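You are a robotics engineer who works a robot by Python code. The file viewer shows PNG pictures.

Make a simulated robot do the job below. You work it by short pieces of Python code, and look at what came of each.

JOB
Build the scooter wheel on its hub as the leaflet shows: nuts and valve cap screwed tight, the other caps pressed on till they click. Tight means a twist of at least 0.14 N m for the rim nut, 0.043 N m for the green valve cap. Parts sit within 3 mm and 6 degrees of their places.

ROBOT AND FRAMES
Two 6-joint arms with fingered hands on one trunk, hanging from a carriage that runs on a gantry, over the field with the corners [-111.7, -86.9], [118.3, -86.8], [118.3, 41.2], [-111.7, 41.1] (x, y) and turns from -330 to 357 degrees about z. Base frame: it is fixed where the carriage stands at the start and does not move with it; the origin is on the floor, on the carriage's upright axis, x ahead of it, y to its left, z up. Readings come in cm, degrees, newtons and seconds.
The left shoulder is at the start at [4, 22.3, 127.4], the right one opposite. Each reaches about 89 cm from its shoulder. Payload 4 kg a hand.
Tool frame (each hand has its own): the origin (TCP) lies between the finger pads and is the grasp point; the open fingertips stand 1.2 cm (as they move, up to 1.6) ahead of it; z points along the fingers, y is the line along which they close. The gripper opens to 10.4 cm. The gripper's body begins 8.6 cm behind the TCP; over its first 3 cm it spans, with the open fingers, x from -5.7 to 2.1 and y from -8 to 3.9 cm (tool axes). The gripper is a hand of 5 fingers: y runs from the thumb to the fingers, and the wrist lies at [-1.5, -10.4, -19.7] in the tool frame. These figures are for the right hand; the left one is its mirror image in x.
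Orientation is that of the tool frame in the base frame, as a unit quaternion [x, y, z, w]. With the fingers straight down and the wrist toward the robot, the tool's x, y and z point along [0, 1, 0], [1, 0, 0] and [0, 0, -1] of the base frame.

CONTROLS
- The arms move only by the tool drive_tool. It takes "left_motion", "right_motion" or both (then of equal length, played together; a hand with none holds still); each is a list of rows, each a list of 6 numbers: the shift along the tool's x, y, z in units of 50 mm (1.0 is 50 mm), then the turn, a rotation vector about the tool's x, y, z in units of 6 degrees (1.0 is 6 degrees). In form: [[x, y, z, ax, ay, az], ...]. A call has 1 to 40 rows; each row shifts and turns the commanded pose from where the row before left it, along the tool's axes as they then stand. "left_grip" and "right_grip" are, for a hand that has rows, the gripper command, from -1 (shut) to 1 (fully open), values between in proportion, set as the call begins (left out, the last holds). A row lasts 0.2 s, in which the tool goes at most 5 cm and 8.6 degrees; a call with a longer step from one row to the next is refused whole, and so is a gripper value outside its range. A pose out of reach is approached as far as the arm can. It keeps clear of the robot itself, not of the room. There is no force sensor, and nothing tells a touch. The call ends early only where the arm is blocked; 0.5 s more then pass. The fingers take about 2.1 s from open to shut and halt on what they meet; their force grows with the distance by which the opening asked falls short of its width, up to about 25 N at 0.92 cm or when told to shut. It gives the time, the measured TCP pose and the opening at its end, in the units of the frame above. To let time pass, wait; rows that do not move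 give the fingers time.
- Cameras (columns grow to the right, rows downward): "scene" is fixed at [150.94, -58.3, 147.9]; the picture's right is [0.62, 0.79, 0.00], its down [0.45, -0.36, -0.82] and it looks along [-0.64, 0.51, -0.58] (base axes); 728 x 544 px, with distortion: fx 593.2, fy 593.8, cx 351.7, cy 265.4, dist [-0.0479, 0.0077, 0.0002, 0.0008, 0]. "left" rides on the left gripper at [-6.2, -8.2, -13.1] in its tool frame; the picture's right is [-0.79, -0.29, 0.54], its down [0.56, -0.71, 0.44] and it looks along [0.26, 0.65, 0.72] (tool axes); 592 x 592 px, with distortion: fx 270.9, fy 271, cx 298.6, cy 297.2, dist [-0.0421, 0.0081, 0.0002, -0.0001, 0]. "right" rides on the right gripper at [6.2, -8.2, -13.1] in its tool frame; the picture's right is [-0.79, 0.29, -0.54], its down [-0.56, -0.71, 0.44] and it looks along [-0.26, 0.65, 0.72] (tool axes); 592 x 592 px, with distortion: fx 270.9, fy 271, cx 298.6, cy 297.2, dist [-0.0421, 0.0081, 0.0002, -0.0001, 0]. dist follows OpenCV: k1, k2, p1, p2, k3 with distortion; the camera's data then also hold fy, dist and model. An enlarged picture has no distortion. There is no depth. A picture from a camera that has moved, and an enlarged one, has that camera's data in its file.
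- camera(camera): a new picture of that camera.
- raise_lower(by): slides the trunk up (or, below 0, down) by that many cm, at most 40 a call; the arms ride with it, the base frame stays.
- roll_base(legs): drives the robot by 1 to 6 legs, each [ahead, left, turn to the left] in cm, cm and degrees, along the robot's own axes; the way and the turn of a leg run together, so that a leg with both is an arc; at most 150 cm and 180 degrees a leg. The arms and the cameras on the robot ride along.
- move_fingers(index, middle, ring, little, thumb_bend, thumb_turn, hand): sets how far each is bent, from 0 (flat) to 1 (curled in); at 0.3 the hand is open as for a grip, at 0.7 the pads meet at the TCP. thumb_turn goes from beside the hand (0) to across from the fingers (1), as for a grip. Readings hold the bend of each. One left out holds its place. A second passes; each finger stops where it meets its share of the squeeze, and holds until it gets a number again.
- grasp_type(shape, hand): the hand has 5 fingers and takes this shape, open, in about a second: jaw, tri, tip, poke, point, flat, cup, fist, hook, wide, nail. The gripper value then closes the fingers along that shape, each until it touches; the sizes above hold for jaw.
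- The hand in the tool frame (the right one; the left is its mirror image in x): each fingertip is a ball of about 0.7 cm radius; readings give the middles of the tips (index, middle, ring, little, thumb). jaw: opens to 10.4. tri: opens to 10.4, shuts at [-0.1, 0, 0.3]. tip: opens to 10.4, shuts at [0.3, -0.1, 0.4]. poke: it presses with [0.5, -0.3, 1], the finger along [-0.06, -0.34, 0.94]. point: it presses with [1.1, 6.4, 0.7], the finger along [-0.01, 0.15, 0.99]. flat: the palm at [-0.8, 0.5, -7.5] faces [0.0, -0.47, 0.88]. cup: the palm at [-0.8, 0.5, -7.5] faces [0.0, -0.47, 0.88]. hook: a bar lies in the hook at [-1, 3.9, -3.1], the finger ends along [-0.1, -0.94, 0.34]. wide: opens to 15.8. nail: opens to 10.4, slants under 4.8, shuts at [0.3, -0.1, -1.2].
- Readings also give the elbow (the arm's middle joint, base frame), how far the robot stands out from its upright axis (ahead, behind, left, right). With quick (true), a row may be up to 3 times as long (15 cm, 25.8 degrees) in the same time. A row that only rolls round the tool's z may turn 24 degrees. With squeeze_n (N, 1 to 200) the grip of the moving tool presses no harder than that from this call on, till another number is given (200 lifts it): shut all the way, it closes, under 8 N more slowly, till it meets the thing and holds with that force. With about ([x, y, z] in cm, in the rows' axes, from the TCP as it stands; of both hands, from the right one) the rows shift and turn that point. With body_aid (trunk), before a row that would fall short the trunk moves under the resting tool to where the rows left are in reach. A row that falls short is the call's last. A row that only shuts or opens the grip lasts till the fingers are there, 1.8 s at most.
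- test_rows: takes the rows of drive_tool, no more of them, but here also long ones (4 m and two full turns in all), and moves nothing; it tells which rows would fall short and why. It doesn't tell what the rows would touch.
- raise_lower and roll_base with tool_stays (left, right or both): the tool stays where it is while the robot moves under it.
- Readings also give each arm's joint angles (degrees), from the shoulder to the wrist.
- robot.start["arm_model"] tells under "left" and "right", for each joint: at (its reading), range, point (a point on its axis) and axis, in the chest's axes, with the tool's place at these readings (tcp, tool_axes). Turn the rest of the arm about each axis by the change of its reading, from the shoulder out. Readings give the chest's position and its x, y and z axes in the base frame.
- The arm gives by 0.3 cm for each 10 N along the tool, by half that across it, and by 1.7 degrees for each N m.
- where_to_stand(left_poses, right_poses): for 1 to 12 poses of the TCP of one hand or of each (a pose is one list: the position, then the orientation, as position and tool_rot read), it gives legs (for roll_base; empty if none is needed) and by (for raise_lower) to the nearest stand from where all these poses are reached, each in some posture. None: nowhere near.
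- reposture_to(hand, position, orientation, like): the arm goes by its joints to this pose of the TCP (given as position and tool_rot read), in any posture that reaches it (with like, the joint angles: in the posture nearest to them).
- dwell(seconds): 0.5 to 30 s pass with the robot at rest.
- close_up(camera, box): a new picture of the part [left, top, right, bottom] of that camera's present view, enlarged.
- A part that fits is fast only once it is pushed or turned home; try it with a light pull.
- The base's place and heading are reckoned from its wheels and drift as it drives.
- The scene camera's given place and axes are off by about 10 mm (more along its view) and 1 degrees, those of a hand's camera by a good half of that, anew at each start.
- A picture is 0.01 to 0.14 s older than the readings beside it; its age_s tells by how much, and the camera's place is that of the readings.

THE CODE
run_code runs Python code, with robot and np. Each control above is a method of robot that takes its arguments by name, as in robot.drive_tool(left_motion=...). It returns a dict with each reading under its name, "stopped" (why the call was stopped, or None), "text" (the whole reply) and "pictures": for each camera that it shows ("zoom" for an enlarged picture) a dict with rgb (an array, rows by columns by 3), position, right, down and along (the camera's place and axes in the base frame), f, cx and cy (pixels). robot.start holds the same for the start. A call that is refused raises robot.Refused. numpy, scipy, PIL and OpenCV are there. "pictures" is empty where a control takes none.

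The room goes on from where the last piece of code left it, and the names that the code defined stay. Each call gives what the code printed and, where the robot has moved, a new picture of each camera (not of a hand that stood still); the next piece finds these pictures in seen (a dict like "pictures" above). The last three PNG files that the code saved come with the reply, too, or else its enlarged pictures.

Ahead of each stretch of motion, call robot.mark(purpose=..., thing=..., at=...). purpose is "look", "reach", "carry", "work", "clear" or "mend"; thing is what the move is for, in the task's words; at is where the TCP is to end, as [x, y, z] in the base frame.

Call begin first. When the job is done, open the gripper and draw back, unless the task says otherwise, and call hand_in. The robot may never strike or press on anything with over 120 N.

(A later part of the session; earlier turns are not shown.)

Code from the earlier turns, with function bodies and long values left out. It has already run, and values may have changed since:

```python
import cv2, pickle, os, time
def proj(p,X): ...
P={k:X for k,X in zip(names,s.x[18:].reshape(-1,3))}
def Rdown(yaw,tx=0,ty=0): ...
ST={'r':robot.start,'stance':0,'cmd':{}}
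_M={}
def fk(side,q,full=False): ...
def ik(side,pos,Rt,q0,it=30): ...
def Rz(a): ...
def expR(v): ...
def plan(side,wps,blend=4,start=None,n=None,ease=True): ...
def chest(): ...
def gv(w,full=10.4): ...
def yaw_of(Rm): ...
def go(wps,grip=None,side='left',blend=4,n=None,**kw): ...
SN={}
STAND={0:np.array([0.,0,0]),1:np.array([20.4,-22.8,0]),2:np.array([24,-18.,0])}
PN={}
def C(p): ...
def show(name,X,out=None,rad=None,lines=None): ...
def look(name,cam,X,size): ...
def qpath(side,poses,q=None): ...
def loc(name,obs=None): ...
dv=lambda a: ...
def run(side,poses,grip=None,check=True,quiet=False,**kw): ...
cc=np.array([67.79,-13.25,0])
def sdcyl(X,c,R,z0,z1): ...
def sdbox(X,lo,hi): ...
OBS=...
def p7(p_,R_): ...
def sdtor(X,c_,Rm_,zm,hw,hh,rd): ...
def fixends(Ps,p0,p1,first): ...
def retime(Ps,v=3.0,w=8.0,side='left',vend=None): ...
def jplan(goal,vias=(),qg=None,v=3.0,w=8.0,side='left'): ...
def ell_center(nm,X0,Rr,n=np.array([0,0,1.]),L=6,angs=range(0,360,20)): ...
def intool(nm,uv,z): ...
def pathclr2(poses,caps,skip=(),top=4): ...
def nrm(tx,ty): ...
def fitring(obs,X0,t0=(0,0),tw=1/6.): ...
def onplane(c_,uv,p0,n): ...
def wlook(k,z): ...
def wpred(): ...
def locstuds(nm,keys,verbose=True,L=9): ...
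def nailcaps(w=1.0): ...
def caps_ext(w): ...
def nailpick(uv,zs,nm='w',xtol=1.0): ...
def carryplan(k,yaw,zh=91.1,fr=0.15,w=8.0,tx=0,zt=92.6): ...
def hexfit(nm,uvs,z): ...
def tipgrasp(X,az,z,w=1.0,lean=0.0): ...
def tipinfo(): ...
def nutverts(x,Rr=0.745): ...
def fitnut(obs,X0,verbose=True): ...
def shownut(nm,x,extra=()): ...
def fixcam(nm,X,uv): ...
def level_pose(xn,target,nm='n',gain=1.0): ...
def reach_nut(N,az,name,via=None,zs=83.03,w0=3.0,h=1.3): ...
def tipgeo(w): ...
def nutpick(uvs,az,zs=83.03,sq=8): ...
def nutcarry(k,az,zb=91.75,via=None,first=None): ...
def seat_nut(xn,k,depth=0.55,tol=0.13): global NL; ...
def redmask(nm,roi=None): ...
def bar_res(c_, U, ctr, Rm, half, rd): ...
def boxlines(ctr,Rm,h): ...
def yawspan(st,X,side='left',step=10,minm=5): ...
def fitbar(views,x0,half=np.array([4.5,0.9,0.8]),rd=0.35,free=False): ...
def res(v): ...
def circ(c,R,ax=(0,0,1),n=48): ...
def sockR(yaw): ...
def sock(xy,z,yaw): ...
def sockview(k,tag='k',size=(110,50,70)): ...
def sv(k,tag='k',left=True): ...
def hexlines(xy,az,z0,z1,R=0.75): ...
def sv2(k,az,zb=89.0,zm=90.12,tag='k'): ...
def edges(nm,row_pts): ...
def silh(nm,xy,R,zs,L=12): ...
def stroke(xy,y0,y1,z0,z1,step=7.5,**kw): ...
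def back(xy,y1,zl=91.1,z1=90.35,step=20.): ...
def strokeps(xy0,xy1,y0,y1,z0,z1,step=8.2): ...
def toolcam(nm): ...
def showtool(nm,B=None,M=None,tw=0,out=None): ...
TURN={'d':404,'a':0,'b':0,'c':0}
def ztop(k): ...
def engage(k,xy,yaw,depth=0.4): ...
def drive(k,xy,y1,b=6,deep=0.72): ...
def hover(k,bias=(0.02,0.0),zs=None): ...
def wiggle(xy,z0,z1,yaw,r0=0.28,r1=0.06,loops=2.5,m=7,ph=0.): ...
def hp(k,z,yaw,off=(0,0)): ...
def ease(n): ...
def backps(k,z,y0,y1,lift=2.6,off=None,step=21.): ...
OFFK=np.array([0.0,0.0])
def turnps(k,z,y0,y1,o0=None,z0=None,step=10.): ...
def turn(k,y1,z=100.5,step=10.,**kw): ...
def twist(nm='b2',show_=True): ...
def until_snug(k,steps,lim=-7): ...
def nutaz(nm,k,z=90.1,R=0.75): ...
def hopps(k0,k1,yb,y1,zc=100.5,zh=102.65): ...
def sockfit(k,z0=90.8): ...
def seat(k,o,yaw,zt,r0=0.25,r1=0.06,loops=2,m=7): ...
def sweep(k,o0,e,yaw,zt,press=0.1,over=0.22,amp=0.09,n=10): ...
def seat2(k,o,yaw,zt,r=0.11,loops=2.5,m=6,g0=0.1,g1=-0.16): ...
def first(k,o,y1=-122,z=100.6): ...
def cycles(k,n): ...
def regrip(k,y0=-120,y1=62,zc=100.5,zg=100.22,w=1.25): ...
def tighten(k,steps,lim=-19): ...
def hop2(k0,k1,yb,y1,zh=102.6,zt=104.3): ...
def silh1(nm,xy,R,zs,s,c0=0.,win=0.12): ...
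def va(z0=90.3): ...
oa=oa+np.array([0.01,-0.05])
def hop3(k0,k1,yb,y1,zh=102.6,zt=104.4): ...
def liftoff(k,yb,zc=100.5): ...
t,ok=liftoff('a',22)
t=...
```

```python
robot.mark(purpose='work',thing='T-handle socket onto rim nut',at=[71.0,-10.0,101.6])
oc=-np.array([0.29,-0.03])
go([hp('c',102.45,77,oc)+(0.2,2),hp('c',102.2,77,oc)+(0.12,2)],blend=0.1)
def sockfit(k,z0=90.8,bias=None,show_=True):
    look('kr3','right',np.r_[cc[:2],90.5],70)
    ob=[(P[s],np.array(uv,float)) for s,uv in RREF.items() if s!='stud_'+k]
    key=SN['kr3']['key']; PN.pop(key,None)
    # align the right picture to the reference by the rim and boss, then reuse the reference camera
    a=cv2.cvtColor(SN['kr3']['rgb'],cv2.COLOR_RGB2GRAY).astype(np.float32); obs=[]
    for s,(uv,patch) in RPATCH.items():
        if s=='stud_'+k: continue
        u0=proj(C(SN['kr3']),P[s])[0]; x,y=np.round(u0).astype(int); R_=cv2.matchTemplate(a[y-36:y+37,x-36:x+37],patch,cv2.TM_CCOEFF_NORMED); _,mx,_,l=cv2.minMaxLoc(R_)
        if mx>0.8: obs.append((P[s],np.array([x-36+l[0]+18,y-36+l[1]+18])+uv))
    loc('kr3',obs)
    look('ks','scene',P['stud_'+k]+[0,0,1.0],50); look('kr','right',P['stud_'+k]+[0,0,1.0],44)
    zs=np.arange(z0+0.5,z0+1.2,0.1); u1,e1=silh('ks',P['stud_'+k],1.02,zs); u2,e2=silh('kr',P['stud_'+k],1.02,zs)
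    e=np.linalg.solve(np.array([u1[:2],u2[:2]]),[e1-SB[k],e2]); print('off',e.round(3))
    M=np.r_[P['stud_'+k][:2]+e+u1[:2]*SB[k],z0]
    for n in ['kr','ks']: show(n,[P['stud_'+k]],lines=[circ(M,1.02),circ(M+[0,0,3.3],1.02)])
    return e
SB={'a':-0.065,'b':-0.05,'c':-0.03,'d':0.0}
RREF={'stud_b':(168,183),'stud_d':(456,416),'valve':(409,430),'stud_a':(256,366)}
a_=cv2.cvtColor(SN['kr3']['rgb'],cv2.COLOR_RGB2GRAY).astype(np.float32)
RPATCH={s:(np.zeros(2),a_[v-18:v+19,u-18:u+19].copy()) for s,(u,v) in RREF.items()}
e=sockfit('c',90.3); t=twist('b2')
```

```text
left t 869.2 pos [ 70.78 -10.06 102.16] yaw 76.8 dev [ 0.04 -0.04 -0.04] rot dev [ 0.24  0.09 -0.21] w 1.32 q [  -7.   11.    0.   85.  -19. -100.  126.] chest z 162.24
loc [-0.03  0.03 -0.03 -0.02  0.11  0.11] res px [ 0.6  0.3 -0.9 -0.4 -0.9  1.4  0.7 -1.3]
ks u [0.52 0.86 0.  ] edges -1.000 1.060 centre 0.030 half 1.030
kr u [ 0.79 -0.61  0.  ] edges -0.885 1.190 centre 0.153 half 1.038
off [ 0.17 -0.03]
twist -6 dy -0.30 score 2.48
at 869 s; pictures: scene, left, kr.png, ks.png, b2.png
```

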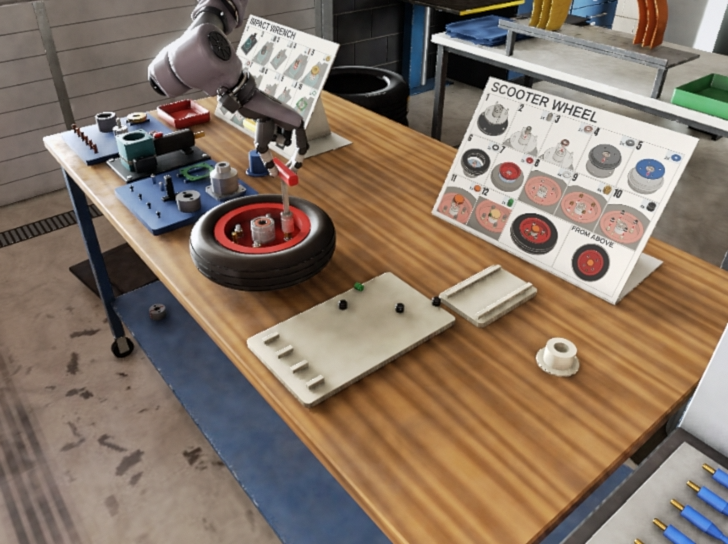

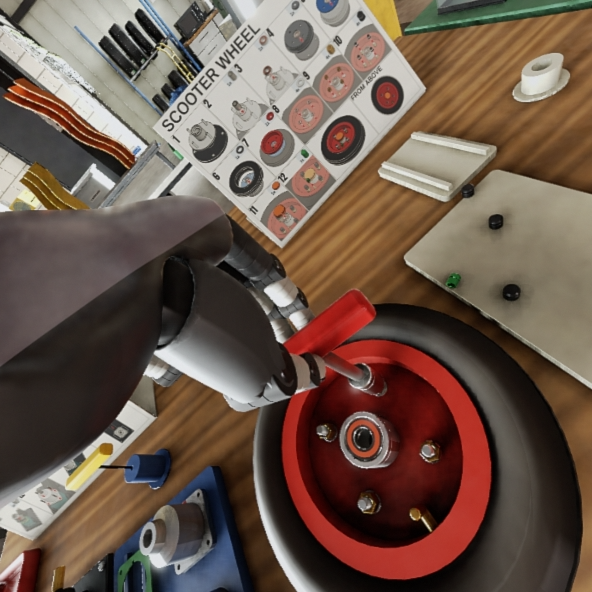

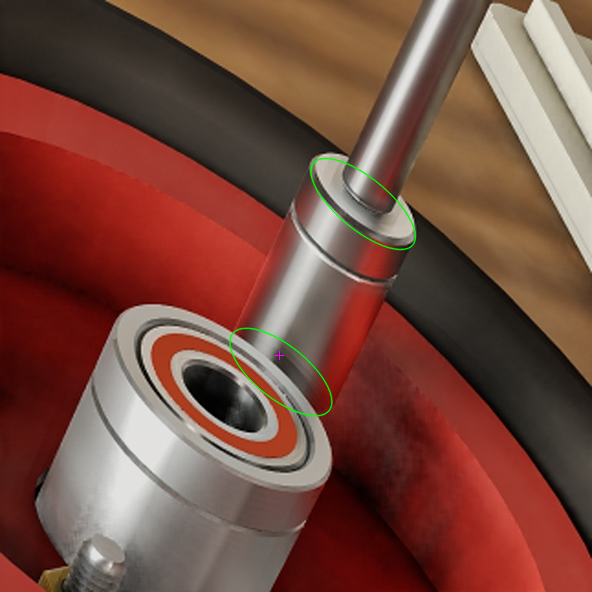

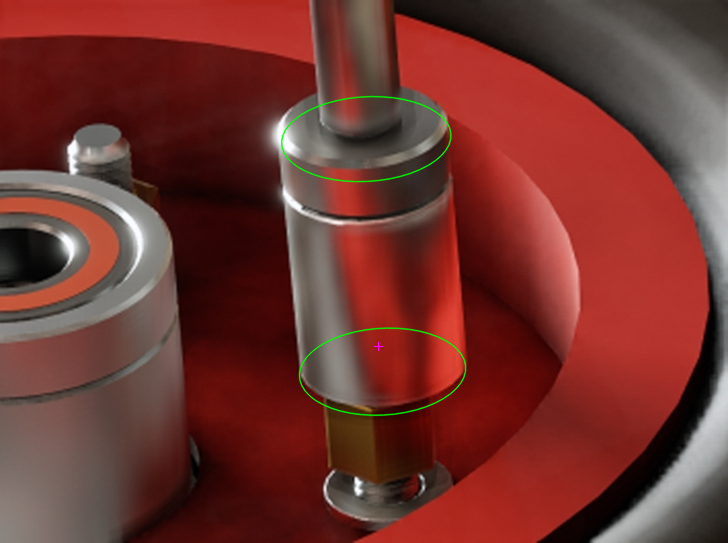

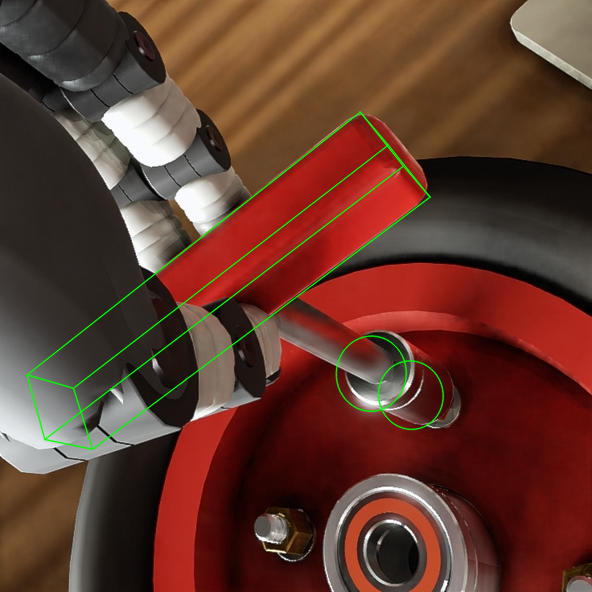

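```python
oc=oc-e*0.9
go([hp('c',102.03,75,oc)+(0.1,1.5)])
e=sockfit('c',90.22)
if np.linalg.norm(e)<0.09:
    oc=oc-e*0.8
    dz=seat2('c',oc,75,101.92,r=0.06,loops=1.5,g0=0.06,g1=-0.12)
    look('ks','scene',P['stud_c']+[0,0,0.5],44)
```

```text
left t 870.4 pos [ 70.57  -9.98 101.98] yaw 74.9 dev [-0.02  0.02 -0.05] rot dev [ 0.23 -0.03 -0.06] w 1.32 q [ -8.  11.   0.  85. -20. -99. 124.] chest z 162.24
loc [-0.03  0.02 -0.05 -0.06  0.12  0.11] res px [ 0.5  0.2 -0.9 -0.7 -0.9  1.1  0.7 -0.5]
ks u [0.52 0.86 0.  ] edges -1.065 0.985 centre -0.040 half 1.025
kr u [ 0.79 -0.61  0.  ] edges -1.065 1.010 centre -0.027 half 1.038
off [-0.03  0.01]
left t 873.2 pos [ 70.59  -9.84 101.57] yaw 75.1 dev [-0.02  0.16  0.07] rot dev [0.24 0.08 0.05] w 1.31 q [ -8.  11.   0.  84. -20. -98. 125.] chest z 162.24
dz 0.07
at 873 s; pictures: scene, left, kr3.png, kr.png, ks.png
```

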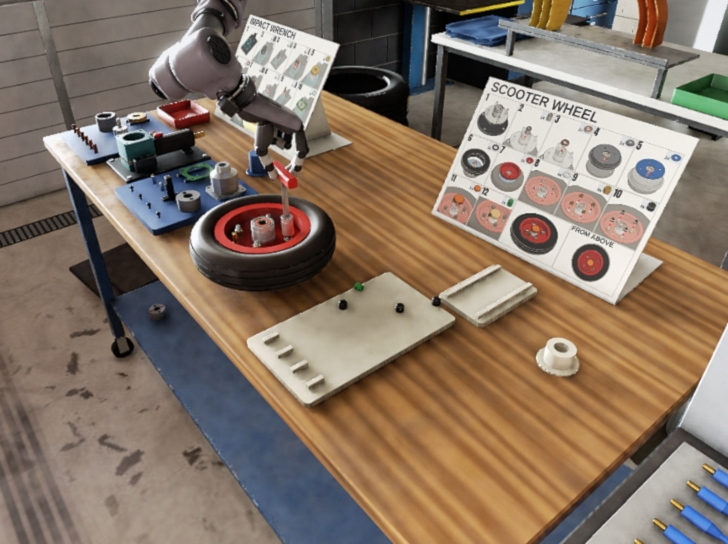

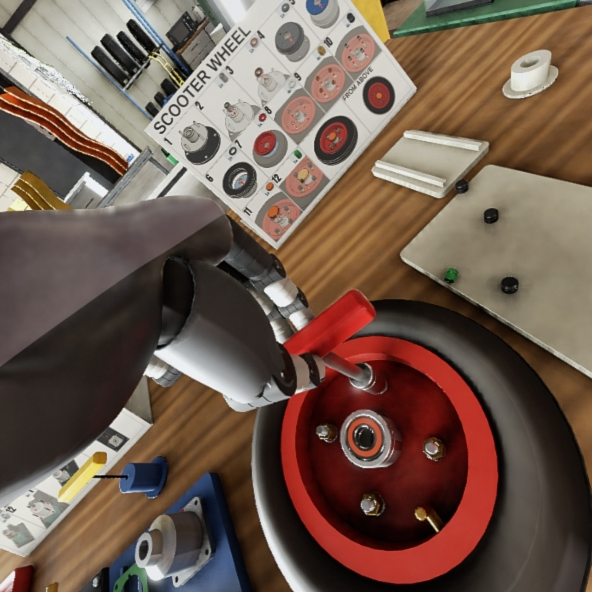

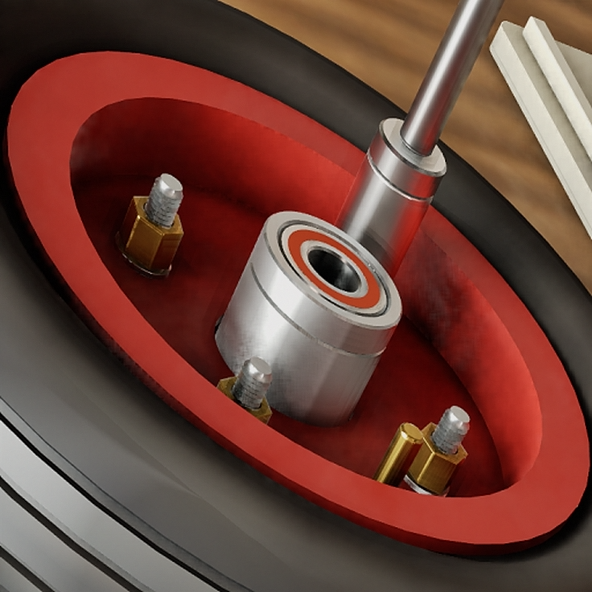

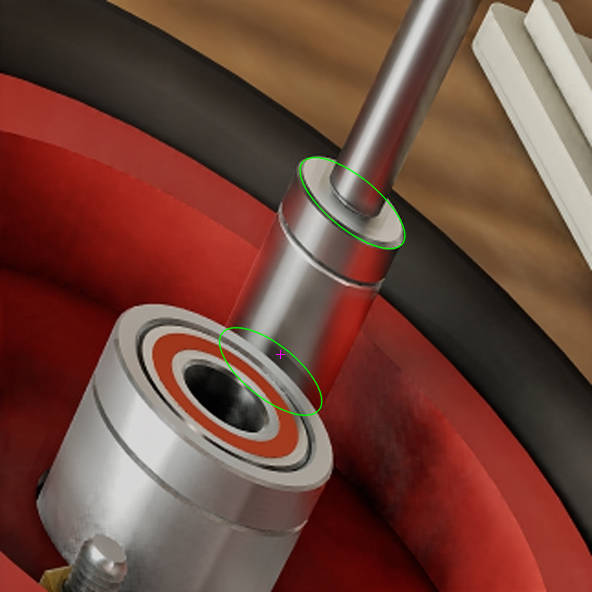

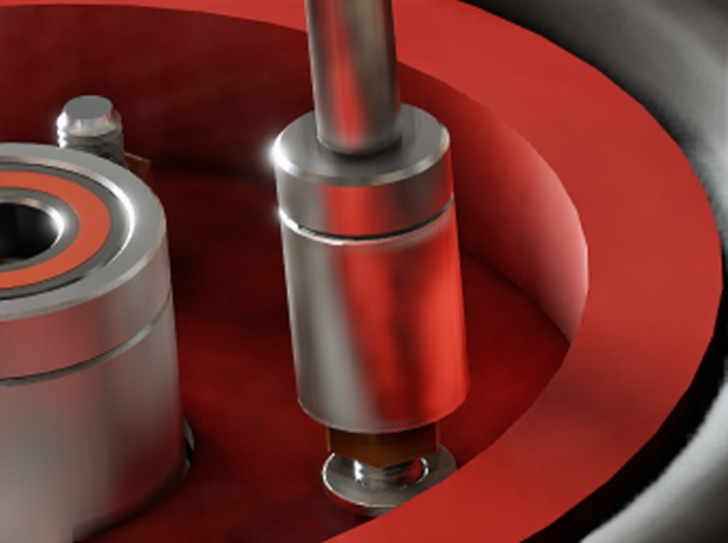

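```python
robot.mark(purpose='work',thing='screw rim nut down with T-handle',at=[71.0,-10.0,100.5])
first('c',oc,z=100.6); t=twist('b1')
ok=abs(t)<9 and cycles('c',6); snug=False
if ok and regrip('c'):
    TURN['c']-=2; snug=until_snug('c',[-75,-120],lim=-8); print('snug',snug)
```

```text
left t 879.1 pos [ 70.95  -9.94 100.49] yaw -121.9 dev [ 0.02  0.1  -0.11] rot dev [ 0.22 -0.06  0.06] w 1.22 q [-15.  43.   0.  82.  84. -67. -94.] chest z 162.24
twist -4 dy -0.28 score 3.33
regrip w 1.50 dz -0.06
c turned 374 w 1.5 dev [-0.01 -0.03 -0.23] rot dev [-0.05  0.25 -0.38]
twist -2 dy -0.10 score 3.31
regrip w 1.59 dz -0.14
c turned 554 w 1.34 dev [ 0.13  0.09 -0.31] rot dev [-0.25 -0.05 -0.27]
twist -3 dy -0.06 score 3.24
cmd resync [ 0.12  0.06 -0.15] [ 0.02  0.02 -0.11]
regrip w 1.42 dz -0.05
c turned 734 w 1.35 dev [-0.03 -0.   -0.14] rot dev [-0.25 -0.05 -0.13]
twist -2 dy -0.02 score 3.24
regrip w 1.46 dz -0.04
c turned 914 w 1.36 dev [ 0.1  -0.05 -0.02] rot dev [-0.25 -0.05 -0.13]
twist -3 dy -0.12 score 3.23
regrip w 1.50 dz -0.07
c turned 1094 w 1.37 dev [-0.08  0.12 -0.06] rot dev [ 0.03  0.11 -0.13]
twist -3 dy -0.14 score 3.25
regrip w 1.39 dz -0.02
c turned 1274 w 1.33 dev [ 0.01 -0.   -0.21] rot dev [ 0.    0.   -0.27]
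twist -3 dy -0.20 score 3.31
regrip w 1.36 dz -0.06
c turned 1409 w 1.48 dev [ 0.03  0.23 -0.11] rot dev [-0.18 -0.37 -0.41]
twist -3 dy -0.20 score 2.38
c turned 1454 w 1.21 dev [ 0.07  0.17 -0.11] rot dev [ 0.    0.   -0.27]
twist -10 dy -0.22 score 3.27
snug True
at 959 s; pictures: scene, left, b1.png, b2.png
```

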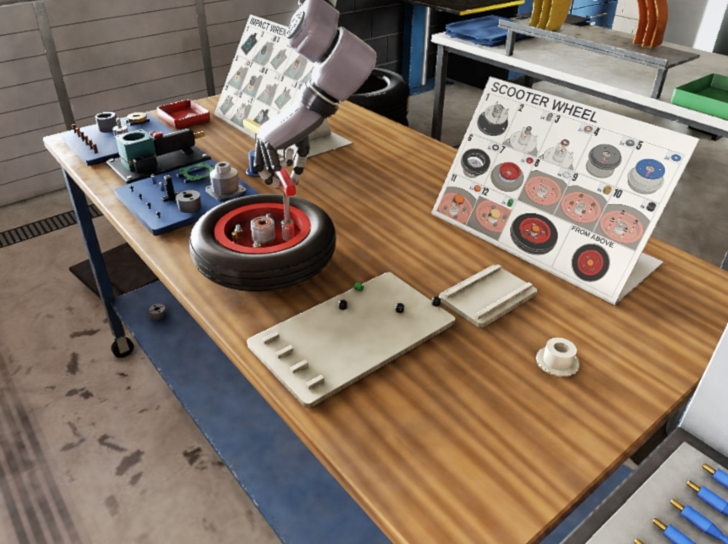

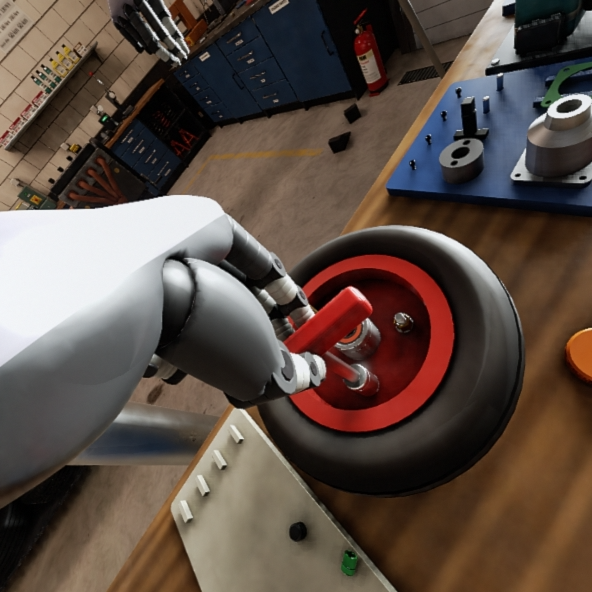

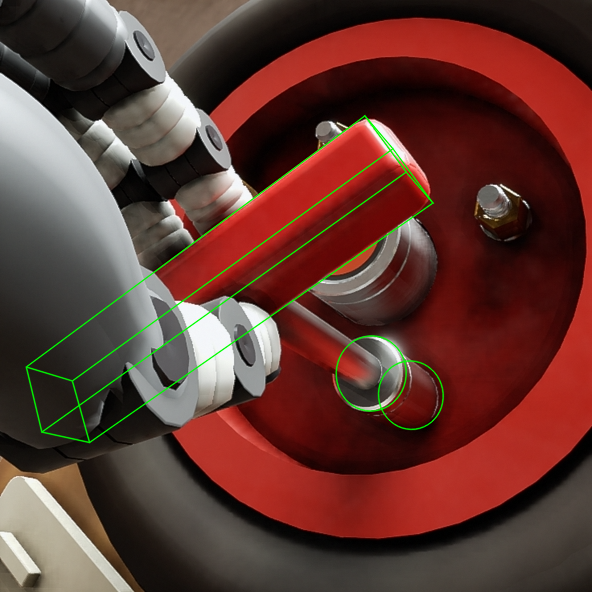

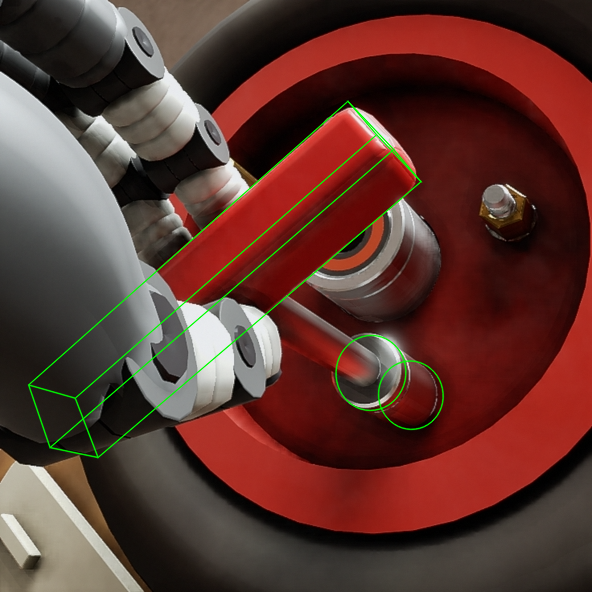

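```python
robot.mark(purpose='work',thing='tighten rim nut with T-handle',at=[71.0,-10.0,100.5])
t=tighten('c',[-152,-168,-184],lim=-20)
look('hh','left',np.r_[cc[:2],90.3],170)
```

```text
c turned 1486 w 1.06 dev [-0.01  0.01 -0.03] rot dev [-0.06 -0.1  -0.01]
twist -14 dy -0.20 score 3.36
bar yaw -138.0
c turned 1502 w 1.07 dev [ 0.02  0.03 -0.03] rot dev [-0.11  0.23  0.34]
twist -17 dy -0.22 score 3.12
bar yaw -151.0
c turned 1518 w 1.13 dev [ 0.07 -0.02  0.02] rot dev [-0.4   0.26  0.76]
twist -21 dy -0.28 score 3.12
bar yaw -163.0
at 965 s; pictures: scene, left, b1.png, hh.png
```

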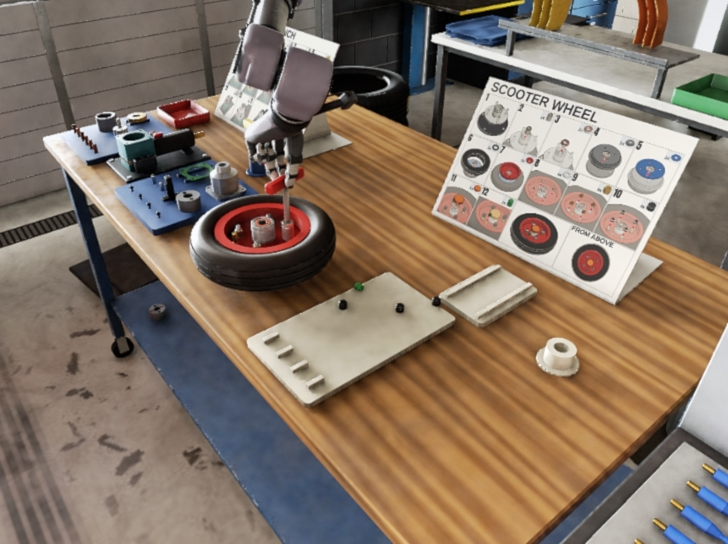

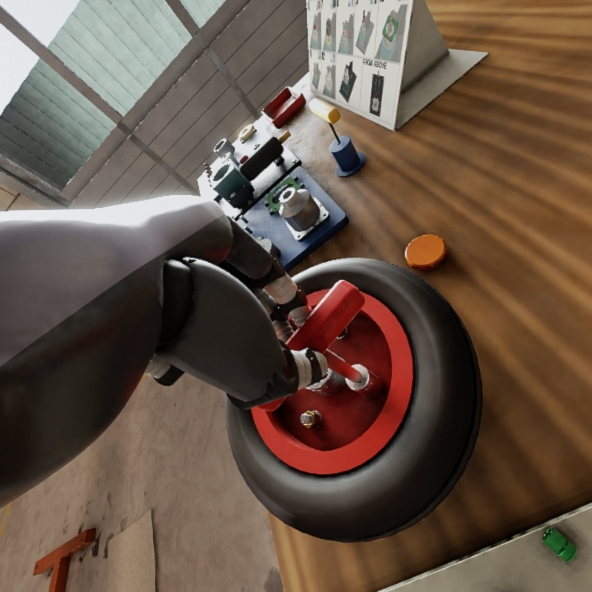

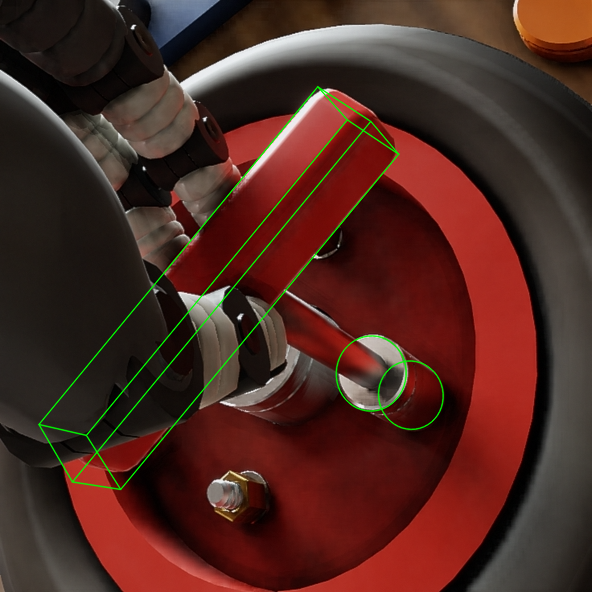

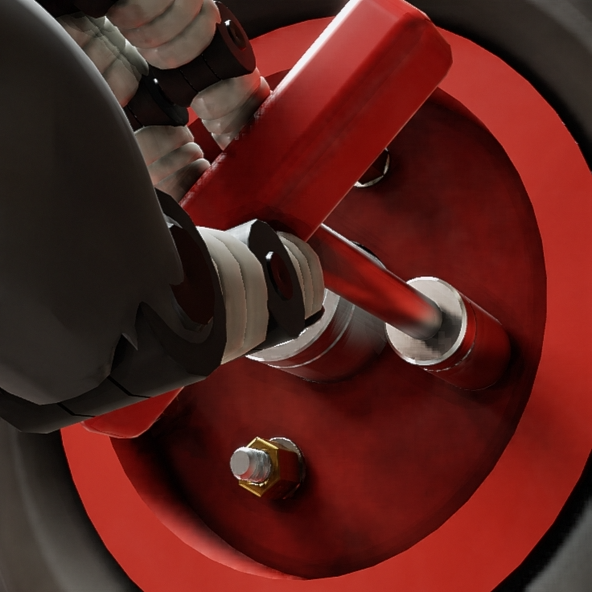

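```python
print(OBS)
for yaw in (0,-45,-90):
    for side in ('left','right'):
        try:
            r=robot.where_to_stand(**{side+'_poses':[p7(np.array([73.4,-30.5,1.2]),Rdown(yaw))]}); print(side,yaw,r['text'][:300])
        except Exception as e: print(side,yaw,e)
print(STAND)
```

```text
{'boss': ('c', array([ 67.79, -13.25,   0.  ]), 2, 82, 91.62), 'table': ('b', (-28, -30.0, 70), (128, 45, 82.05)), 'tray': ('b', (84.25, -27.6, 82), (101.3, 2.4, 83.05)), 'studa': ('c', array([ 64.57, -16.48]), 0.4, 87, 90.57), 'studb': ('c', array([ 64.57, -10.02]), 0.4, 87, 90.57), 'studc': ('c', array([ 71.03, -10.01]), 0.4, 87, 90.57), 'studd': ('c', array([ 71.03, -16.5 ]), 0.4, 87, 90.57), 'cap4': ('c', array([96.34,  2.69, 84.23]), 0.76, 82, np.float64(84.28489300169113)), 'orange': ('c', array([59.05,  3.3 ]), 2.4, 82, 83.3), 'kit': ('b', (10, -27, 82), (44.5, 2, 92)), 'leaf1': ('b', (71, 25, 82), (117, 43, 109)), 'leaf2': ('b', (-5, 14, 82), (34, 32, 109)), 'yel': ('b', (26, 3, 82), (38, 9, 95.5)), 'T': ('b', (111, 5, 82), (123, 11.5, 96)), 'tyre': ('t', array([ 67.79, -13.25]), 10.45, 87.9, 2.75, 3.3, 2.0), 'rlip': ('t', array([ 67.79, -13.25]), 7.8, 89.45, 0.8, 1.29, 0.02), 'web': ('c', array([ 67.79, -13.25]), 7.0, 85, 88.33), 'valve': ('c', array([ 67.79, -18.89]), 0.38, 89.2, 91.46), 'green': ('c', array([85.24, -4.99]), 0.85, 83, 84.3), 'cap1': ('c', array([ 87.39, -10.15]), 0.76, 83, 84.3), 'cap2': ('c', array([93.76, -3.24]), 0.76, 83, 84.3), 'tray2': ('b', (95.2, 4.6, 82), (104.4, 20, 83.6)), 'valveh': ('b', (67.45, -20.4, 89.0), (68.15, -18.6, 89.8)), 'rib87': ('b', (86.58, -25.45, 83), (87.42, -22.6, 83.8)), 'rib91': ('b', (90.58, -25.45, 83), (91.42, -22.6, 83.8)), 'rib95': ('b', (94.58, -25.45, 83), (95.42, -22.6, 83.8)), 'rib99': ('b', (98.58, -25.45, 83),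 (99.42, -22.6, 83.8)), 'nuta': ('c', array([ 64.56, -16.47]), 0.75, 88.4, 90.15), 'nutc': ('c', array([ 71.03, -10.01]), 0.75, 88.4, 90.15), 'nutb': ('c', array([ 64.56, -10.01]), 0.75, 88.4, 90.15), 'nutd': ('c', array([ 71.01, -16.5 ]), 0.75, 88.4, 90.15)}
left 0 legs: None
by: None
right 0 legs: None
by: None
left -45 legs: None
by: None
right -45 legs: None
by: None
left -90 legs: None
by: None
right -90 legs: None
by: None
{0: array([0., 0., 0.]), 1: array([ 20.4, -22.8,   0. ]), 2: array([ 24., -18.,   0.]), 3: array([ 23.36, -17.87,   0.  ]), 4: array([ 30. , -19.6,   0. ]), 5: array([ 15. , -20.3,   0. ]), 6: array([ 47.9, -18.6,   0. ]), 7: array([ 17.34, -12.95,   0.  ]), 8: array([33.58, 25.29,  0.  ]), 9: array([22.79,  6.12,  0.  ]), 10: array([ 19.24, -19.56,   0.  ]), 11: array([ 69.01, -12.59,   0.  ]), 12: array([ 18.76, -18.02,   0.  ])}
at 965 s; pictures: scene
```

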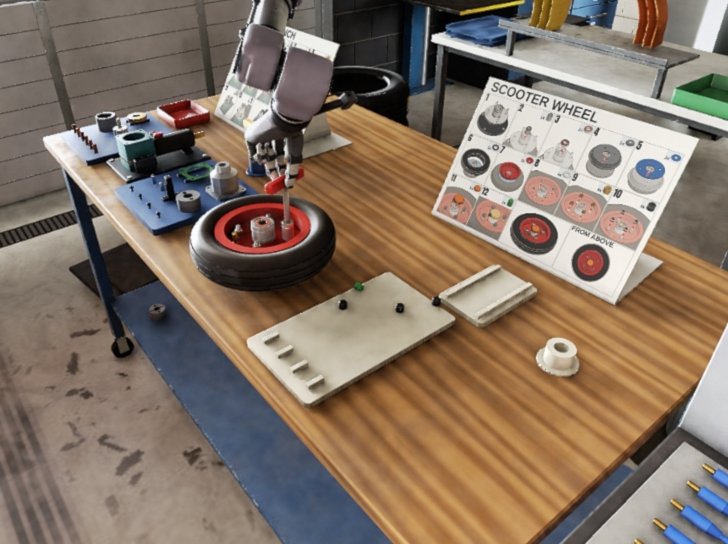

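```python
def lean(yaw,az,ang): return expR(np.radians(ang)*np.cross([0,0,-1.],dv(az)))@Rdown(yaw)
c_,Rc_=chest(); h_=np.degrees(np.arctan2(Rc_[1,0],Rc_[0,0]))
def wts(side,poses):
    r=robot.where_to_stand(**{side+'_poses':[p7(*p) for p in poses]})
    if r['legs'] is None: return None
    p=c_*[1,1,0]; h=h_; pts=[]
    for a,l,t in r['legs']:
        s=np.sinc(np.radians(t)/2/np.pi); p=p+Rz(h+t/2)@np.array([a,l,0])*s; h+=t; pts.append((round(p[0],1),round(p[1],1),round(h,1)))
    return pts,round(c_[2]+r['by'],1)
for x,z in [(45,1.2),(52,1.2),(58,1.2),(60,10),(66,10),(70,10),(60,20),(73,20),(73,40)]:
    for side in ('left','right'):
        print(x,z,side,wts(side,[(np.array([x,-32,z]),lean(0,15,20))]))
```

```text
45 1.2 left None
45 1.2 right None
52 1.2 left None
52 1.2 right None
58 1.2 left None
58 1.2 right None
60 10 left None
60 10 right None
66 10 left None
66 10 right None
70 10 left None
70 10 right None
60 20 left ([], np.float64(92.2))
60 20 right None
73 20 left None
73 20 right None
73 40 left ([], np.float64(92.2))
73 40 right ([(np.float64(92.7), np.float64(-23.8), np.float64(-49.4))], np.float64(102.2))
at 965 s; pictures: scene
```

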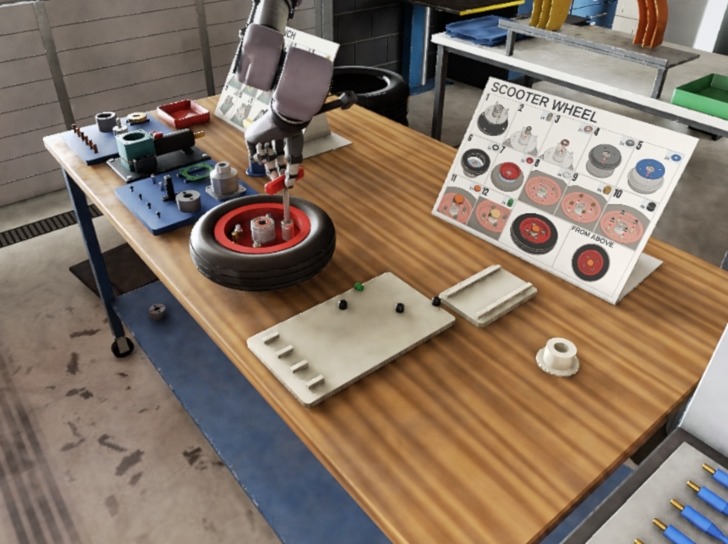

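```python
for x,y,z in [(-20,-130,100),(20,-130,100),(50,-130,100),(80,-130,100),(110,-130,100),(50,-110,100),(80,-110,100),(20,-150,100),(60,-150,100),(20,-60,5),(35,-50,5),(0,-70,5),(50,-60,10),(70,-60,20),(100,-50,20)]:
    out=[]
    for yaw in (-90,0):
        out.append(wts('left',[(np.array([x,y,z]),Rdown(yaw))]))
    print((x,y,z),[None if o is None else ([tuple(float(v) for v in p) for p in o[0]],float(o[1])) for o in out])
```

```text
(-20, -130, 100) [([(-22.0, -62.8, -49.4), (-22.0, -62.8, -109.4)], 142.2), ([(-50.5, -86.6, -49.4), (-50.5, -86.6, -79.4)], 152.2)]
(20, -130, 100) [([(-10.6, -86.6, -49.4), (-10.6, -86.6, -64.4)], 152.2), ([(-9.0, -86.6, -49.4), (-9.0, -86.6, -79.4)], 152.2)]
(50, -130, 100) [([(-2.5, -85.6, -49.4), (-2.5, -85.6, -64.4)], 132.2), ([(-2.5, -85.6, -49.4), (-2.5, -85.6, -64.4)], 122.2)]
(80, -130, 100) [None, None]
(110, -130, 100) [None, None]
(50, -110, 100) [([(-1.6, -75.0, -49.4)], 132.2), ([(-1.6, -75.0, -49.4)], 132.2)]
(80, -110, 100) [([(65.9, -27.0, -49.4), (65.9, -27.0, -139.4)], 132.2), ([(-2.5, -85.6, -49.4), (-2.5, -85.6, -79.4)], 132.2)]
(20, -150, 100) [([(-3.3, -86.6, -49.4), (-3.3, -86.6, -79.4)], 122.2), ([(-13.8, -86.6, -49.4), (-13.8, -86.6, -109.4)], 132.2)]
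(60, -150, 100) [([(-2.5, -85.6, -49.4), (-2.5, -85.6, -109.4)], 122.2), ([(-3.3, -86.6, -49.4), (-3.3, -86.6, -109.4)], 122.2)]
(20, -60, 5) [None, None]
(35, -50, 5) [None, None]
(0, -70, 5) [None, None]
(50, -60, 10) [None, None]
(70, -60, 20) [None, None]
(100, -50, 20) [None, None]
at 965 s; pictures: scene
```

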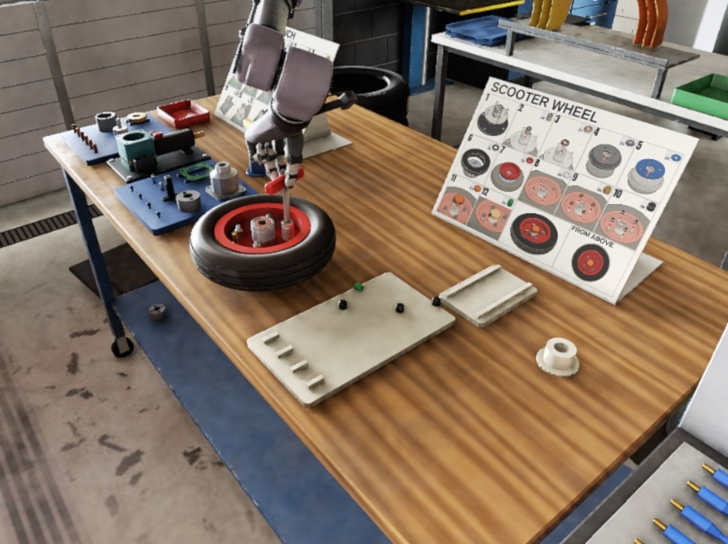

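```python
A_,Pt_,at_,tcp_,Ta_,rg_=_M['left']; print(Pt_.round(1),rg_,at_); print(A_.round(2))
def stand(x,y,h,z=82.7): return np.array([x,y,z]),Rz(h)
def ikat(side,p_,R_,cR,q0,it=60):
    return ik(side,cR[1].T@(p_-cR[0]),cR[1].T@R_,q0,it)
def ikbest(side,p_,R_,cR,n=14,seed=0):
    rng=np.random.default_rng(seed); out=[]; rg=_M[side][5]
    for i in range(n):
        q0=rg[:,0]+(rg[:,1]-rg[:,0])*rng.uniform(.15,.85,7); q0[2]=0
        q,ok,m=ikat(side,p_,R_,cR,q0)
        if ok and not any(np.abs(q-o[0]).max()<3 for o in out): out.append((q.round(0),round(m,1)))
    return out
MLn=np.array([0.05,-0.1,11.7])
cR=stand(-1.6,-43,-71)
for ln in (0,5,10,15,20):
    for xm in (75.4,):
        R_=lean(9,9,ln); M=np.array([xm,-30.3,0.35+np.sin(np.radians(ln))]); p_=M-R_@MLn
        w=p_+R_@np.array([1.5,-10.4,-19.7]); sh=cR[0]+cR[1]@Pt_[1]
        print(ln,'shoulder',sh.round(1),'wrist dist %.1f'%np.linalg.norm(w-sh),[(o[0].tolist(),o[1]) for o in ikbest('left',p_,R_,cR)])
```

```text
[[  4.   15.2   0. ]
 [  4.   22.3   0. ]
 [ 10.4  20.6  -7.9]
 [ 27.8  16.7 -24.4]
 [ 36.2  16.6 -18.3]
 [ 48.8  23.6  -1.8]
 [ 52.1  23.6  -6.2]] [[ -66.  170.]
 [ -23.  147.]
 [   0.    0.]
 [   2.  144.]
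 [-164.  164.]
 [-115.  115.]
 [-172.  172.]] [  39.31   -9.39    0.    103.39   -9.71 -105.52   -2.23]
[[ 0.   -1.    0.  ]
 [ 0.77  0.    0.63]
 [ 0.    0.    1.  ]
 [-0.1  -0.99  0.13]
 [-0.61 -0.04 -0.79]
 [ 0.03 -1.    0.02]
 [-0.6   0.    0.8 ]]
0 shoulder [ 20.8 -39.5  82.7] wrist dist 68.1 []
5 shoulder [ 20.8 -39.5  82.7] wrist dist 67.0 []
10 shoulder [ 20.8 -39.5  82.7] wrist dist 66.3 [([-0.0, 41.0, 0.0, 16.0, 147.0, 10.0, -65.0], np.float64(13.9))]
15 shoulder [ 20.8 -39.5  82.7] wrist dist 66.0 [([-9.0, 39.0, 0.0, 30.0, 141.0, 21.0, -55.0], np.float64(23.1))]
20 shoulder [ 20.8 -39.5  82.7] wrist dist 66.1 [([-10.0, 36.0, 0.0, 33.0, 129.0, 28.0, -45.0], np.float64(31.4))]
at 965 s; pictures: none, as the robot has not moved
```

```python
UO={'shelf':('b',(-20,-26,21),(120,40,25.7)),'top':('b',(-28,-30,76),(128,45,82.05)),'leg':('b',(-24,-31,0),(-16,-23,80))}
CAPS=caps_ext(1.2)
def armcaps(side,q,cR):
    pp,Rm,ax,pt=fk(side,q,True); W=pt@cR[1].T+cR[0]; p_=cR[0]+cR[1]@pp; R_=cR[1]@Rm; sg=-1 if side=='left' else 1
    hb=p_+R_@np.array([-1.5*sg,-2,-10]);cam=p_+R_@np.array([6.9*sg,-9.9,-15])
    S=[(a*(1-t)+b*t,r_,n) for a,b,r_,n in [(W[0],W[1],7.5,'sh'),(W[1],W[3],7.5,'upper'),(W[3],W[5],6.5,'fore'),(W[5],W[6],6,'wrist'),(W[6],hb,4.5,'hand'),(cam,cam,3,'cam')] for t in np.linspace(0,1,8)]
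    S+=[(p_+R_@(c[1]*[-sg,1,1]),c[2],c[0]) for c in CAPS]
    return S
def uclr(side,q,cR,obs=None,floor=False):
    S=armcaps(side,q,cR); X=np.array([s[0] for s in S]); rr=np.array([s[1] for s in S]); o={}
    for k,b in (obs or UO).items():
        d={'c':sdcyl,'b':sdbox,'t':sdtor}[b[0]](X,*b[1:])-rr; i=d.argmin(); o[k]=(round(float(d[i]),1),S[i][2])
    if floor: d=X[:,2]-rr; i=d.argmin(); o['floor']=(round(float(d[i]),1),S[i][2])
    return o
def leanv(yaw,lx,ly): return expR(np.radians([ly,-lx,0]))@Rdown(yaw)
print(leanv(0,10,5)[:,2])
for st_ in [(-1.6,-42,-90),(-1.6,-44,-78),(2,-44,-80)]:
    cR=stand(*st_); res=[]
    for yaw in range(-20,75,10):
        q0=np.array([-9,39,0,30,141,21,-55.]); q1=np.array([-9,39,0,30,-39,-21,125.])
        for lx in (5,10,15,20):
            for ly in (0,5,10,15,20):
                R_=leanv(yaw,lx,ly); M=np.array([75.4,-30.5,0.4+np.sin(np.radians(np.hypot(lx,ly)))]); p_=M-R_@MLn
                for qq in (q0,q1):
                    q,ok,m=ikat('left',p_,R_,cR,qq,40)
                    if ok:
                        u=uclr('left',q,cR); res.append((min(u['shelf'][0],u['top'][0]),yaw,lx,ly,q.round().tolist(),u['shelf'],u['top']))
    res.sort(reverse=True); print(st_,len(res))
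    for r_ in res[:3]+sorted([r_ for r_ in res if r_[0]>1.2],key=lambda r_:-r_[4][3])[:3]: print('  ',r_)
```

```text
[ 0.17  0.09 -0.98]
(-1.6, -42, -90) 2
   (3.5, -20, 20, 20, [-18.0, 35.0, 0.0, 22.0, 124.0, 24.0, -55.0], (3.5, 'fore'), (6.9, 'upper'))
   (1.0, -20, 20, 15, [-18.0, 34.0, 0.0, 21.0, 109.0, 23.0, -37.0], (1.0, 'fore'), (6.8, 'upper'))
   (3.5, -20, 20, 20, [-18.0, 35.0, 0.0, 22.0, 124.0, 24.0, -55.0], (3.5, 'fore'), (6.9, 'upper'))
(-1.6, -44, -78) 42
   (4.2, -10, 15, 20, [-9.0, 39.0, 0.0, 26.0, 143.0, 24.0, -79.0], (4.8, 'wrist'), (4.2, 'upper'))
   (4.1, -10, 20, 20, [-10.0, 36.0, 0.0, 29.0, 131.0, 30.0, -69.0], (4.7, 'wrist'), (4.1, 'upper'))
   (3.8, 0, 15, 15, [-10.0, 39.0, 0.0, 27.0, 143.0, 26.0, -67.0], (3.8, 'wrist'), (4.0, 'upper'))
   (3.5, -20, 20, 20, [-14.0, 37.0, 0.0, 33.0, 131.0, 25.0, -74.0], (3.5, 'fore'), (3.6, 'upper'))
   (2.5, -10, 20, 15, [-14.0, 36.0, 0.0, 33.0, 128.0, 28.0, -60.0], (2.5, 'fore'), (3.5, 'upper'))
   (1.6, -20, 15, 15, [-15.0, 40.0, 0.0, 31.0, 134.0, 15.0, -71.0], (1.6, 'wrist'), (3.2, 'upper'))
(2, -44, -80) 181
   (5.1, 10, 20, 20, [-9.0, 26.0, 0.0, 9.0, -67.0, -38.0, 151.0], (5.1, 'lit'), (5.5, 'upper'))
   (5.1, 10, 15, 20, [-11.0, 28.0, 0.0, 16.0, -54.0, -35.0, 138.0], (5.1, 'lit'), (5.1, 'upper'))
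   (5.1, 10, 10, 20, [-10.0, 29.0, 0.0, 17.0, -44.0, -31.0, 128.0], (5.1, 'lit'), (5.2, 'upper'))
   (2.5, -20, 20, 20, [-25.0, 36.0, 0.0, 47.0, 139.0, 33.0, -77.0], (3.5, 'fore'), (2.5, 'upper'))
   (2.4, -10, 20, 15, [-25.0, 36.0, 0.0, 47.0, 136.0, 36.0, -63.0], (2.5, 'fore'), (2.4, 'upper'))
   (1.6, -20, 15, 15, [-27.0, 40.0, 0.0, 46.0, 144.0, 24.0, -73.0], (1.6, 'wrist'), (1.8, 'upper'))
at 965 s; pictures: none, as the robot has not moved
```

```python
robot.mark(purpose='mend',thing='black nut cap on the floor (rake it in with the T-handle)',at=[68,-6,112])
t,ok=liftoff('c',-160)
if ok:
    p0=ST['cmd']['left'][0]; p1=np.array([68,-6,112.]); ps=[]; y=-160
    for s in ease(7): y+=8; ps.append((p0+np.array([0,0,3.5])*min(1,2*s)+(p1-p0-[0,0,3.5])*s**2,Rdown(y)))
    n=int(np.ceil((73-y)/20))+1; ps+=[(ps[-1][0],Rdown(y+(73-y)*s)) for s in ease(n)]
    run('left',ps); t=twist('b2')
look('hs','scene',np.r_[cc[:2],90],90)
```

```text
left t 966.8 pos [ 71.01  -9.92 102.65] yaw -159.8 dev [0.06 0.09 0.05] rot dev [-0.07 -0.09  0.2 ] w 1.12 q [  -4.   38.    0.   78.   71.  -95. -120.] chest z 162.24
twist -2 dy -0.22 score 3.40
Traceback (most recent call last):
  File "code392", line 7, in <module>
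    run('left',ps); t=twist('b2')
    ~~~^^^^^^^^^^^
RuntimeError: IK fails {'ok': False, 'at': array([ 68.,  -6., 112.]), 'q': array([ -66.,  104.,    0.,   96.,  164.,  -24., -141.])}
at 967 s; pictures: scene, left, b1.png
```

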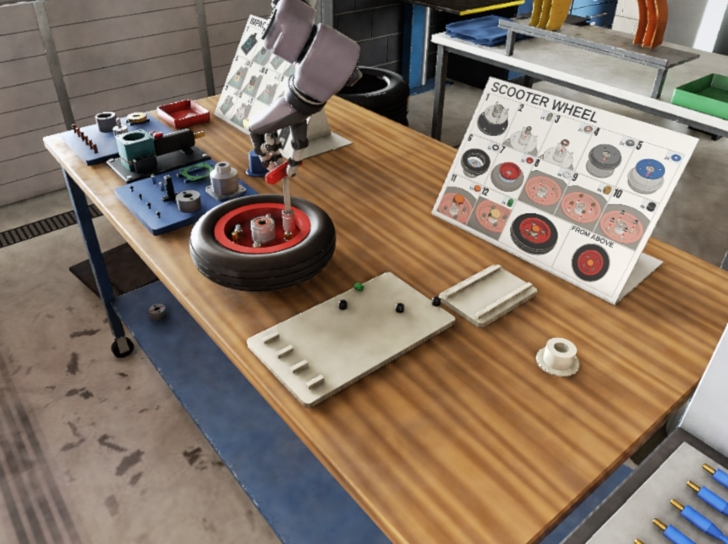

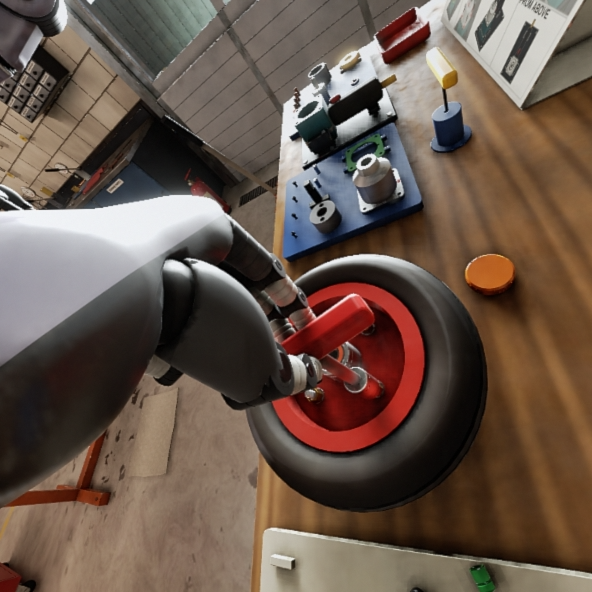

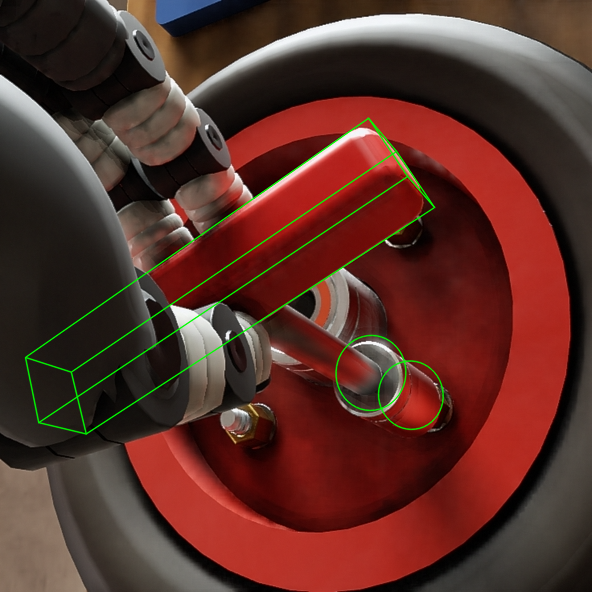

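```python
p0=ST['cmd']['left'][0]; ps=[(p0+[0,0,0.8],Rdown(-153)),(p0+[0,0,1.7],Rdown(-145))]; y=-145; yE=20
n=int(np.ceil((yE-y)/20))+1; ps+=[(ps[-1][0],Rdown(y+(yE-y)*s)) for s in ease(n)]
ps+=plan('left',[(p0+[0,0,5],Rdown(36),1.5,8.2),(np.array([67,-8,110.]),Rdown(68),1.5,8.2)],start=ps[-1],blend=2)
qp=qpath('left',ps); print([(q.round().tolist(),ok) for q,ok in qp[::3]],qp[-1])
c_,Rc_=chest(); cR=stand(0,-44.5,-78)
pl=cR[0]+cR[1]@Rc_.T@(ps[-1][0]-c_); Rl=cR[1]@Rc_.T@ps[-1][1]; print('left at low stand',pl.round(1),yaw_of(Rl),uclr('left',qp[-1][0],cR,floor=True))
print('right',uclr('right',np.array(ST['r']['right_joint angles']),cR,floor=True))
R_=leanv(0,15,15); M=np.array([75.4,-30.5,0.8]); g=(M-R_@MLn,R_); g1=(g[0]+[-4,-1.5,3.5],R_)
q=qp[-1][0]
for p in plan('left',[g1+(3,6),g+(1,3)],start=(pl,Rl)):
    q,ok,m=ikat('left',p[0],p[1],cR,q); print(p[0].round(1),q.round(),ok,uclr('left',q,cR)['shelf'])
```

```text
[([-7.0, 40.0, 0.0, 81.0, 76.0, -91.0, -113.0], np.True_), ([-22.0, 50.0, 0.0, 92.0, 90.0, -59.0, -85.0], np.True_), ([-38.0, 43.0, 0.0, 104.0, 40.0, -26.0, -4.0], np.True_), ([-33.0, 23.0, 0.0, 103.0, -16.0, -49.0, 67.0], np.True_), ([-25.0, 15.0, 0.0, 102.0, -24.0, -71.0, 87.0], np.True_), ([-21.0, 14.0, 0.0, 106.0, -24.0, -90.0, 98.0], np.True_), ([-19.0, 12.0, 0.0, 109.0, -22.0, -106.0, 113.0], np.True_)] (array([ -18.75,   12.02,    0.  ,  108.97,  -21.37, -108.09,  116.  ]), np.True_)
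left at low stand [ 47.2 -58.8  30.5] 39.42045655827795 {'shelf': (18.1, 'upper'), 'top': (3.9, 'upper'), 'leg': (27.4, 'sh'), 'floor': (29.4, 'th')}
right {'shelf': (39.2, 'upper'), 'top': (14.1, 'sh'), 'leg': (13.3, 'sh'), 'floor': (29.4, 'idx')}
[ 48.1 -57.8  29.8] [ -20.   14.    0.  108.  -21. -106.  116.] True (18.2, 'upper')
[ 49.9 -55.8  28.6] [ -23.   17.    0.  107.  -19. -102.  116.] True (18.7, 'upper')
[ 51.6 -53.8  27.3] [-26.  20.   0. 104. -18. -97. 115.] True (19.4, 'upper')
[ 53.4 -51.9  26. ] [-29.  22.   0. 102. -18. -92. 115.] True (20.2, 'upper')
[ 55.2 -49.9  24.7] [-31.  24.   0.  98. -18. -87. 115.] True (18.7, 'lit')
[ 57.  -47.9  23.5] [-33.  26.   0.  95. -19. -81. 115.] True (16.7, 'lit')
[ 58.8 -45.9  22.2] [-34.  27.   0.  90. -20. -76. 115.] True (14.7, 'lit')
[ 60.5 -43.9  20.9] [-35.  29.   0.  85. -21. -70. 115.] True (12.8, 'lit')
[ 62.3 -41.9  19.6] [-36.  29.   0.  79. -24. -64. 115.] True (10.9, 'lit')
[ 64.1 -40.   18.4] [-36.  30.   0.  73. -27. -57. 116.] True (9.1, 'lit')
[ 65.9 -38.   17.1] [-35.  30.   0.  65. -32. -50. 118.] True (7.3, 'lit')
[ 67.6 -36.1  15.8] [-33.  31.   0.  56. -38. -43. 122.] True (5.6, 'lit')
[ 69.  -35.   14.7] [-30.  31.   0.  47. -44. -38. 126.] True (4.6, 'lit')
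[ 70.  -34.5  13.9] [-27.  31.   0.  40. -48. -34. 130.] True (4.3, 'lit')
[ 70.7 -34.2  13.3] [-24.  31.   0.  34. -53. -31. 134.] True (4.1, 'lit')
[ 71.4 -33.9  12.7] [-20.  31.   0.  27. -59. -28. 140.] True (4.0, 'lit')
[ 72.1 -33.7  12. ] [-15.  32.   0.  17. -70. -24. 150.] True (3.8, 'lit')
[ 72.5 -33.5  11.7] [-12.  32.   0.  10. -80. -22. 159.] True (3.8, 'wrist')
at 967 s; pictures: none, as the robot has not moved
```

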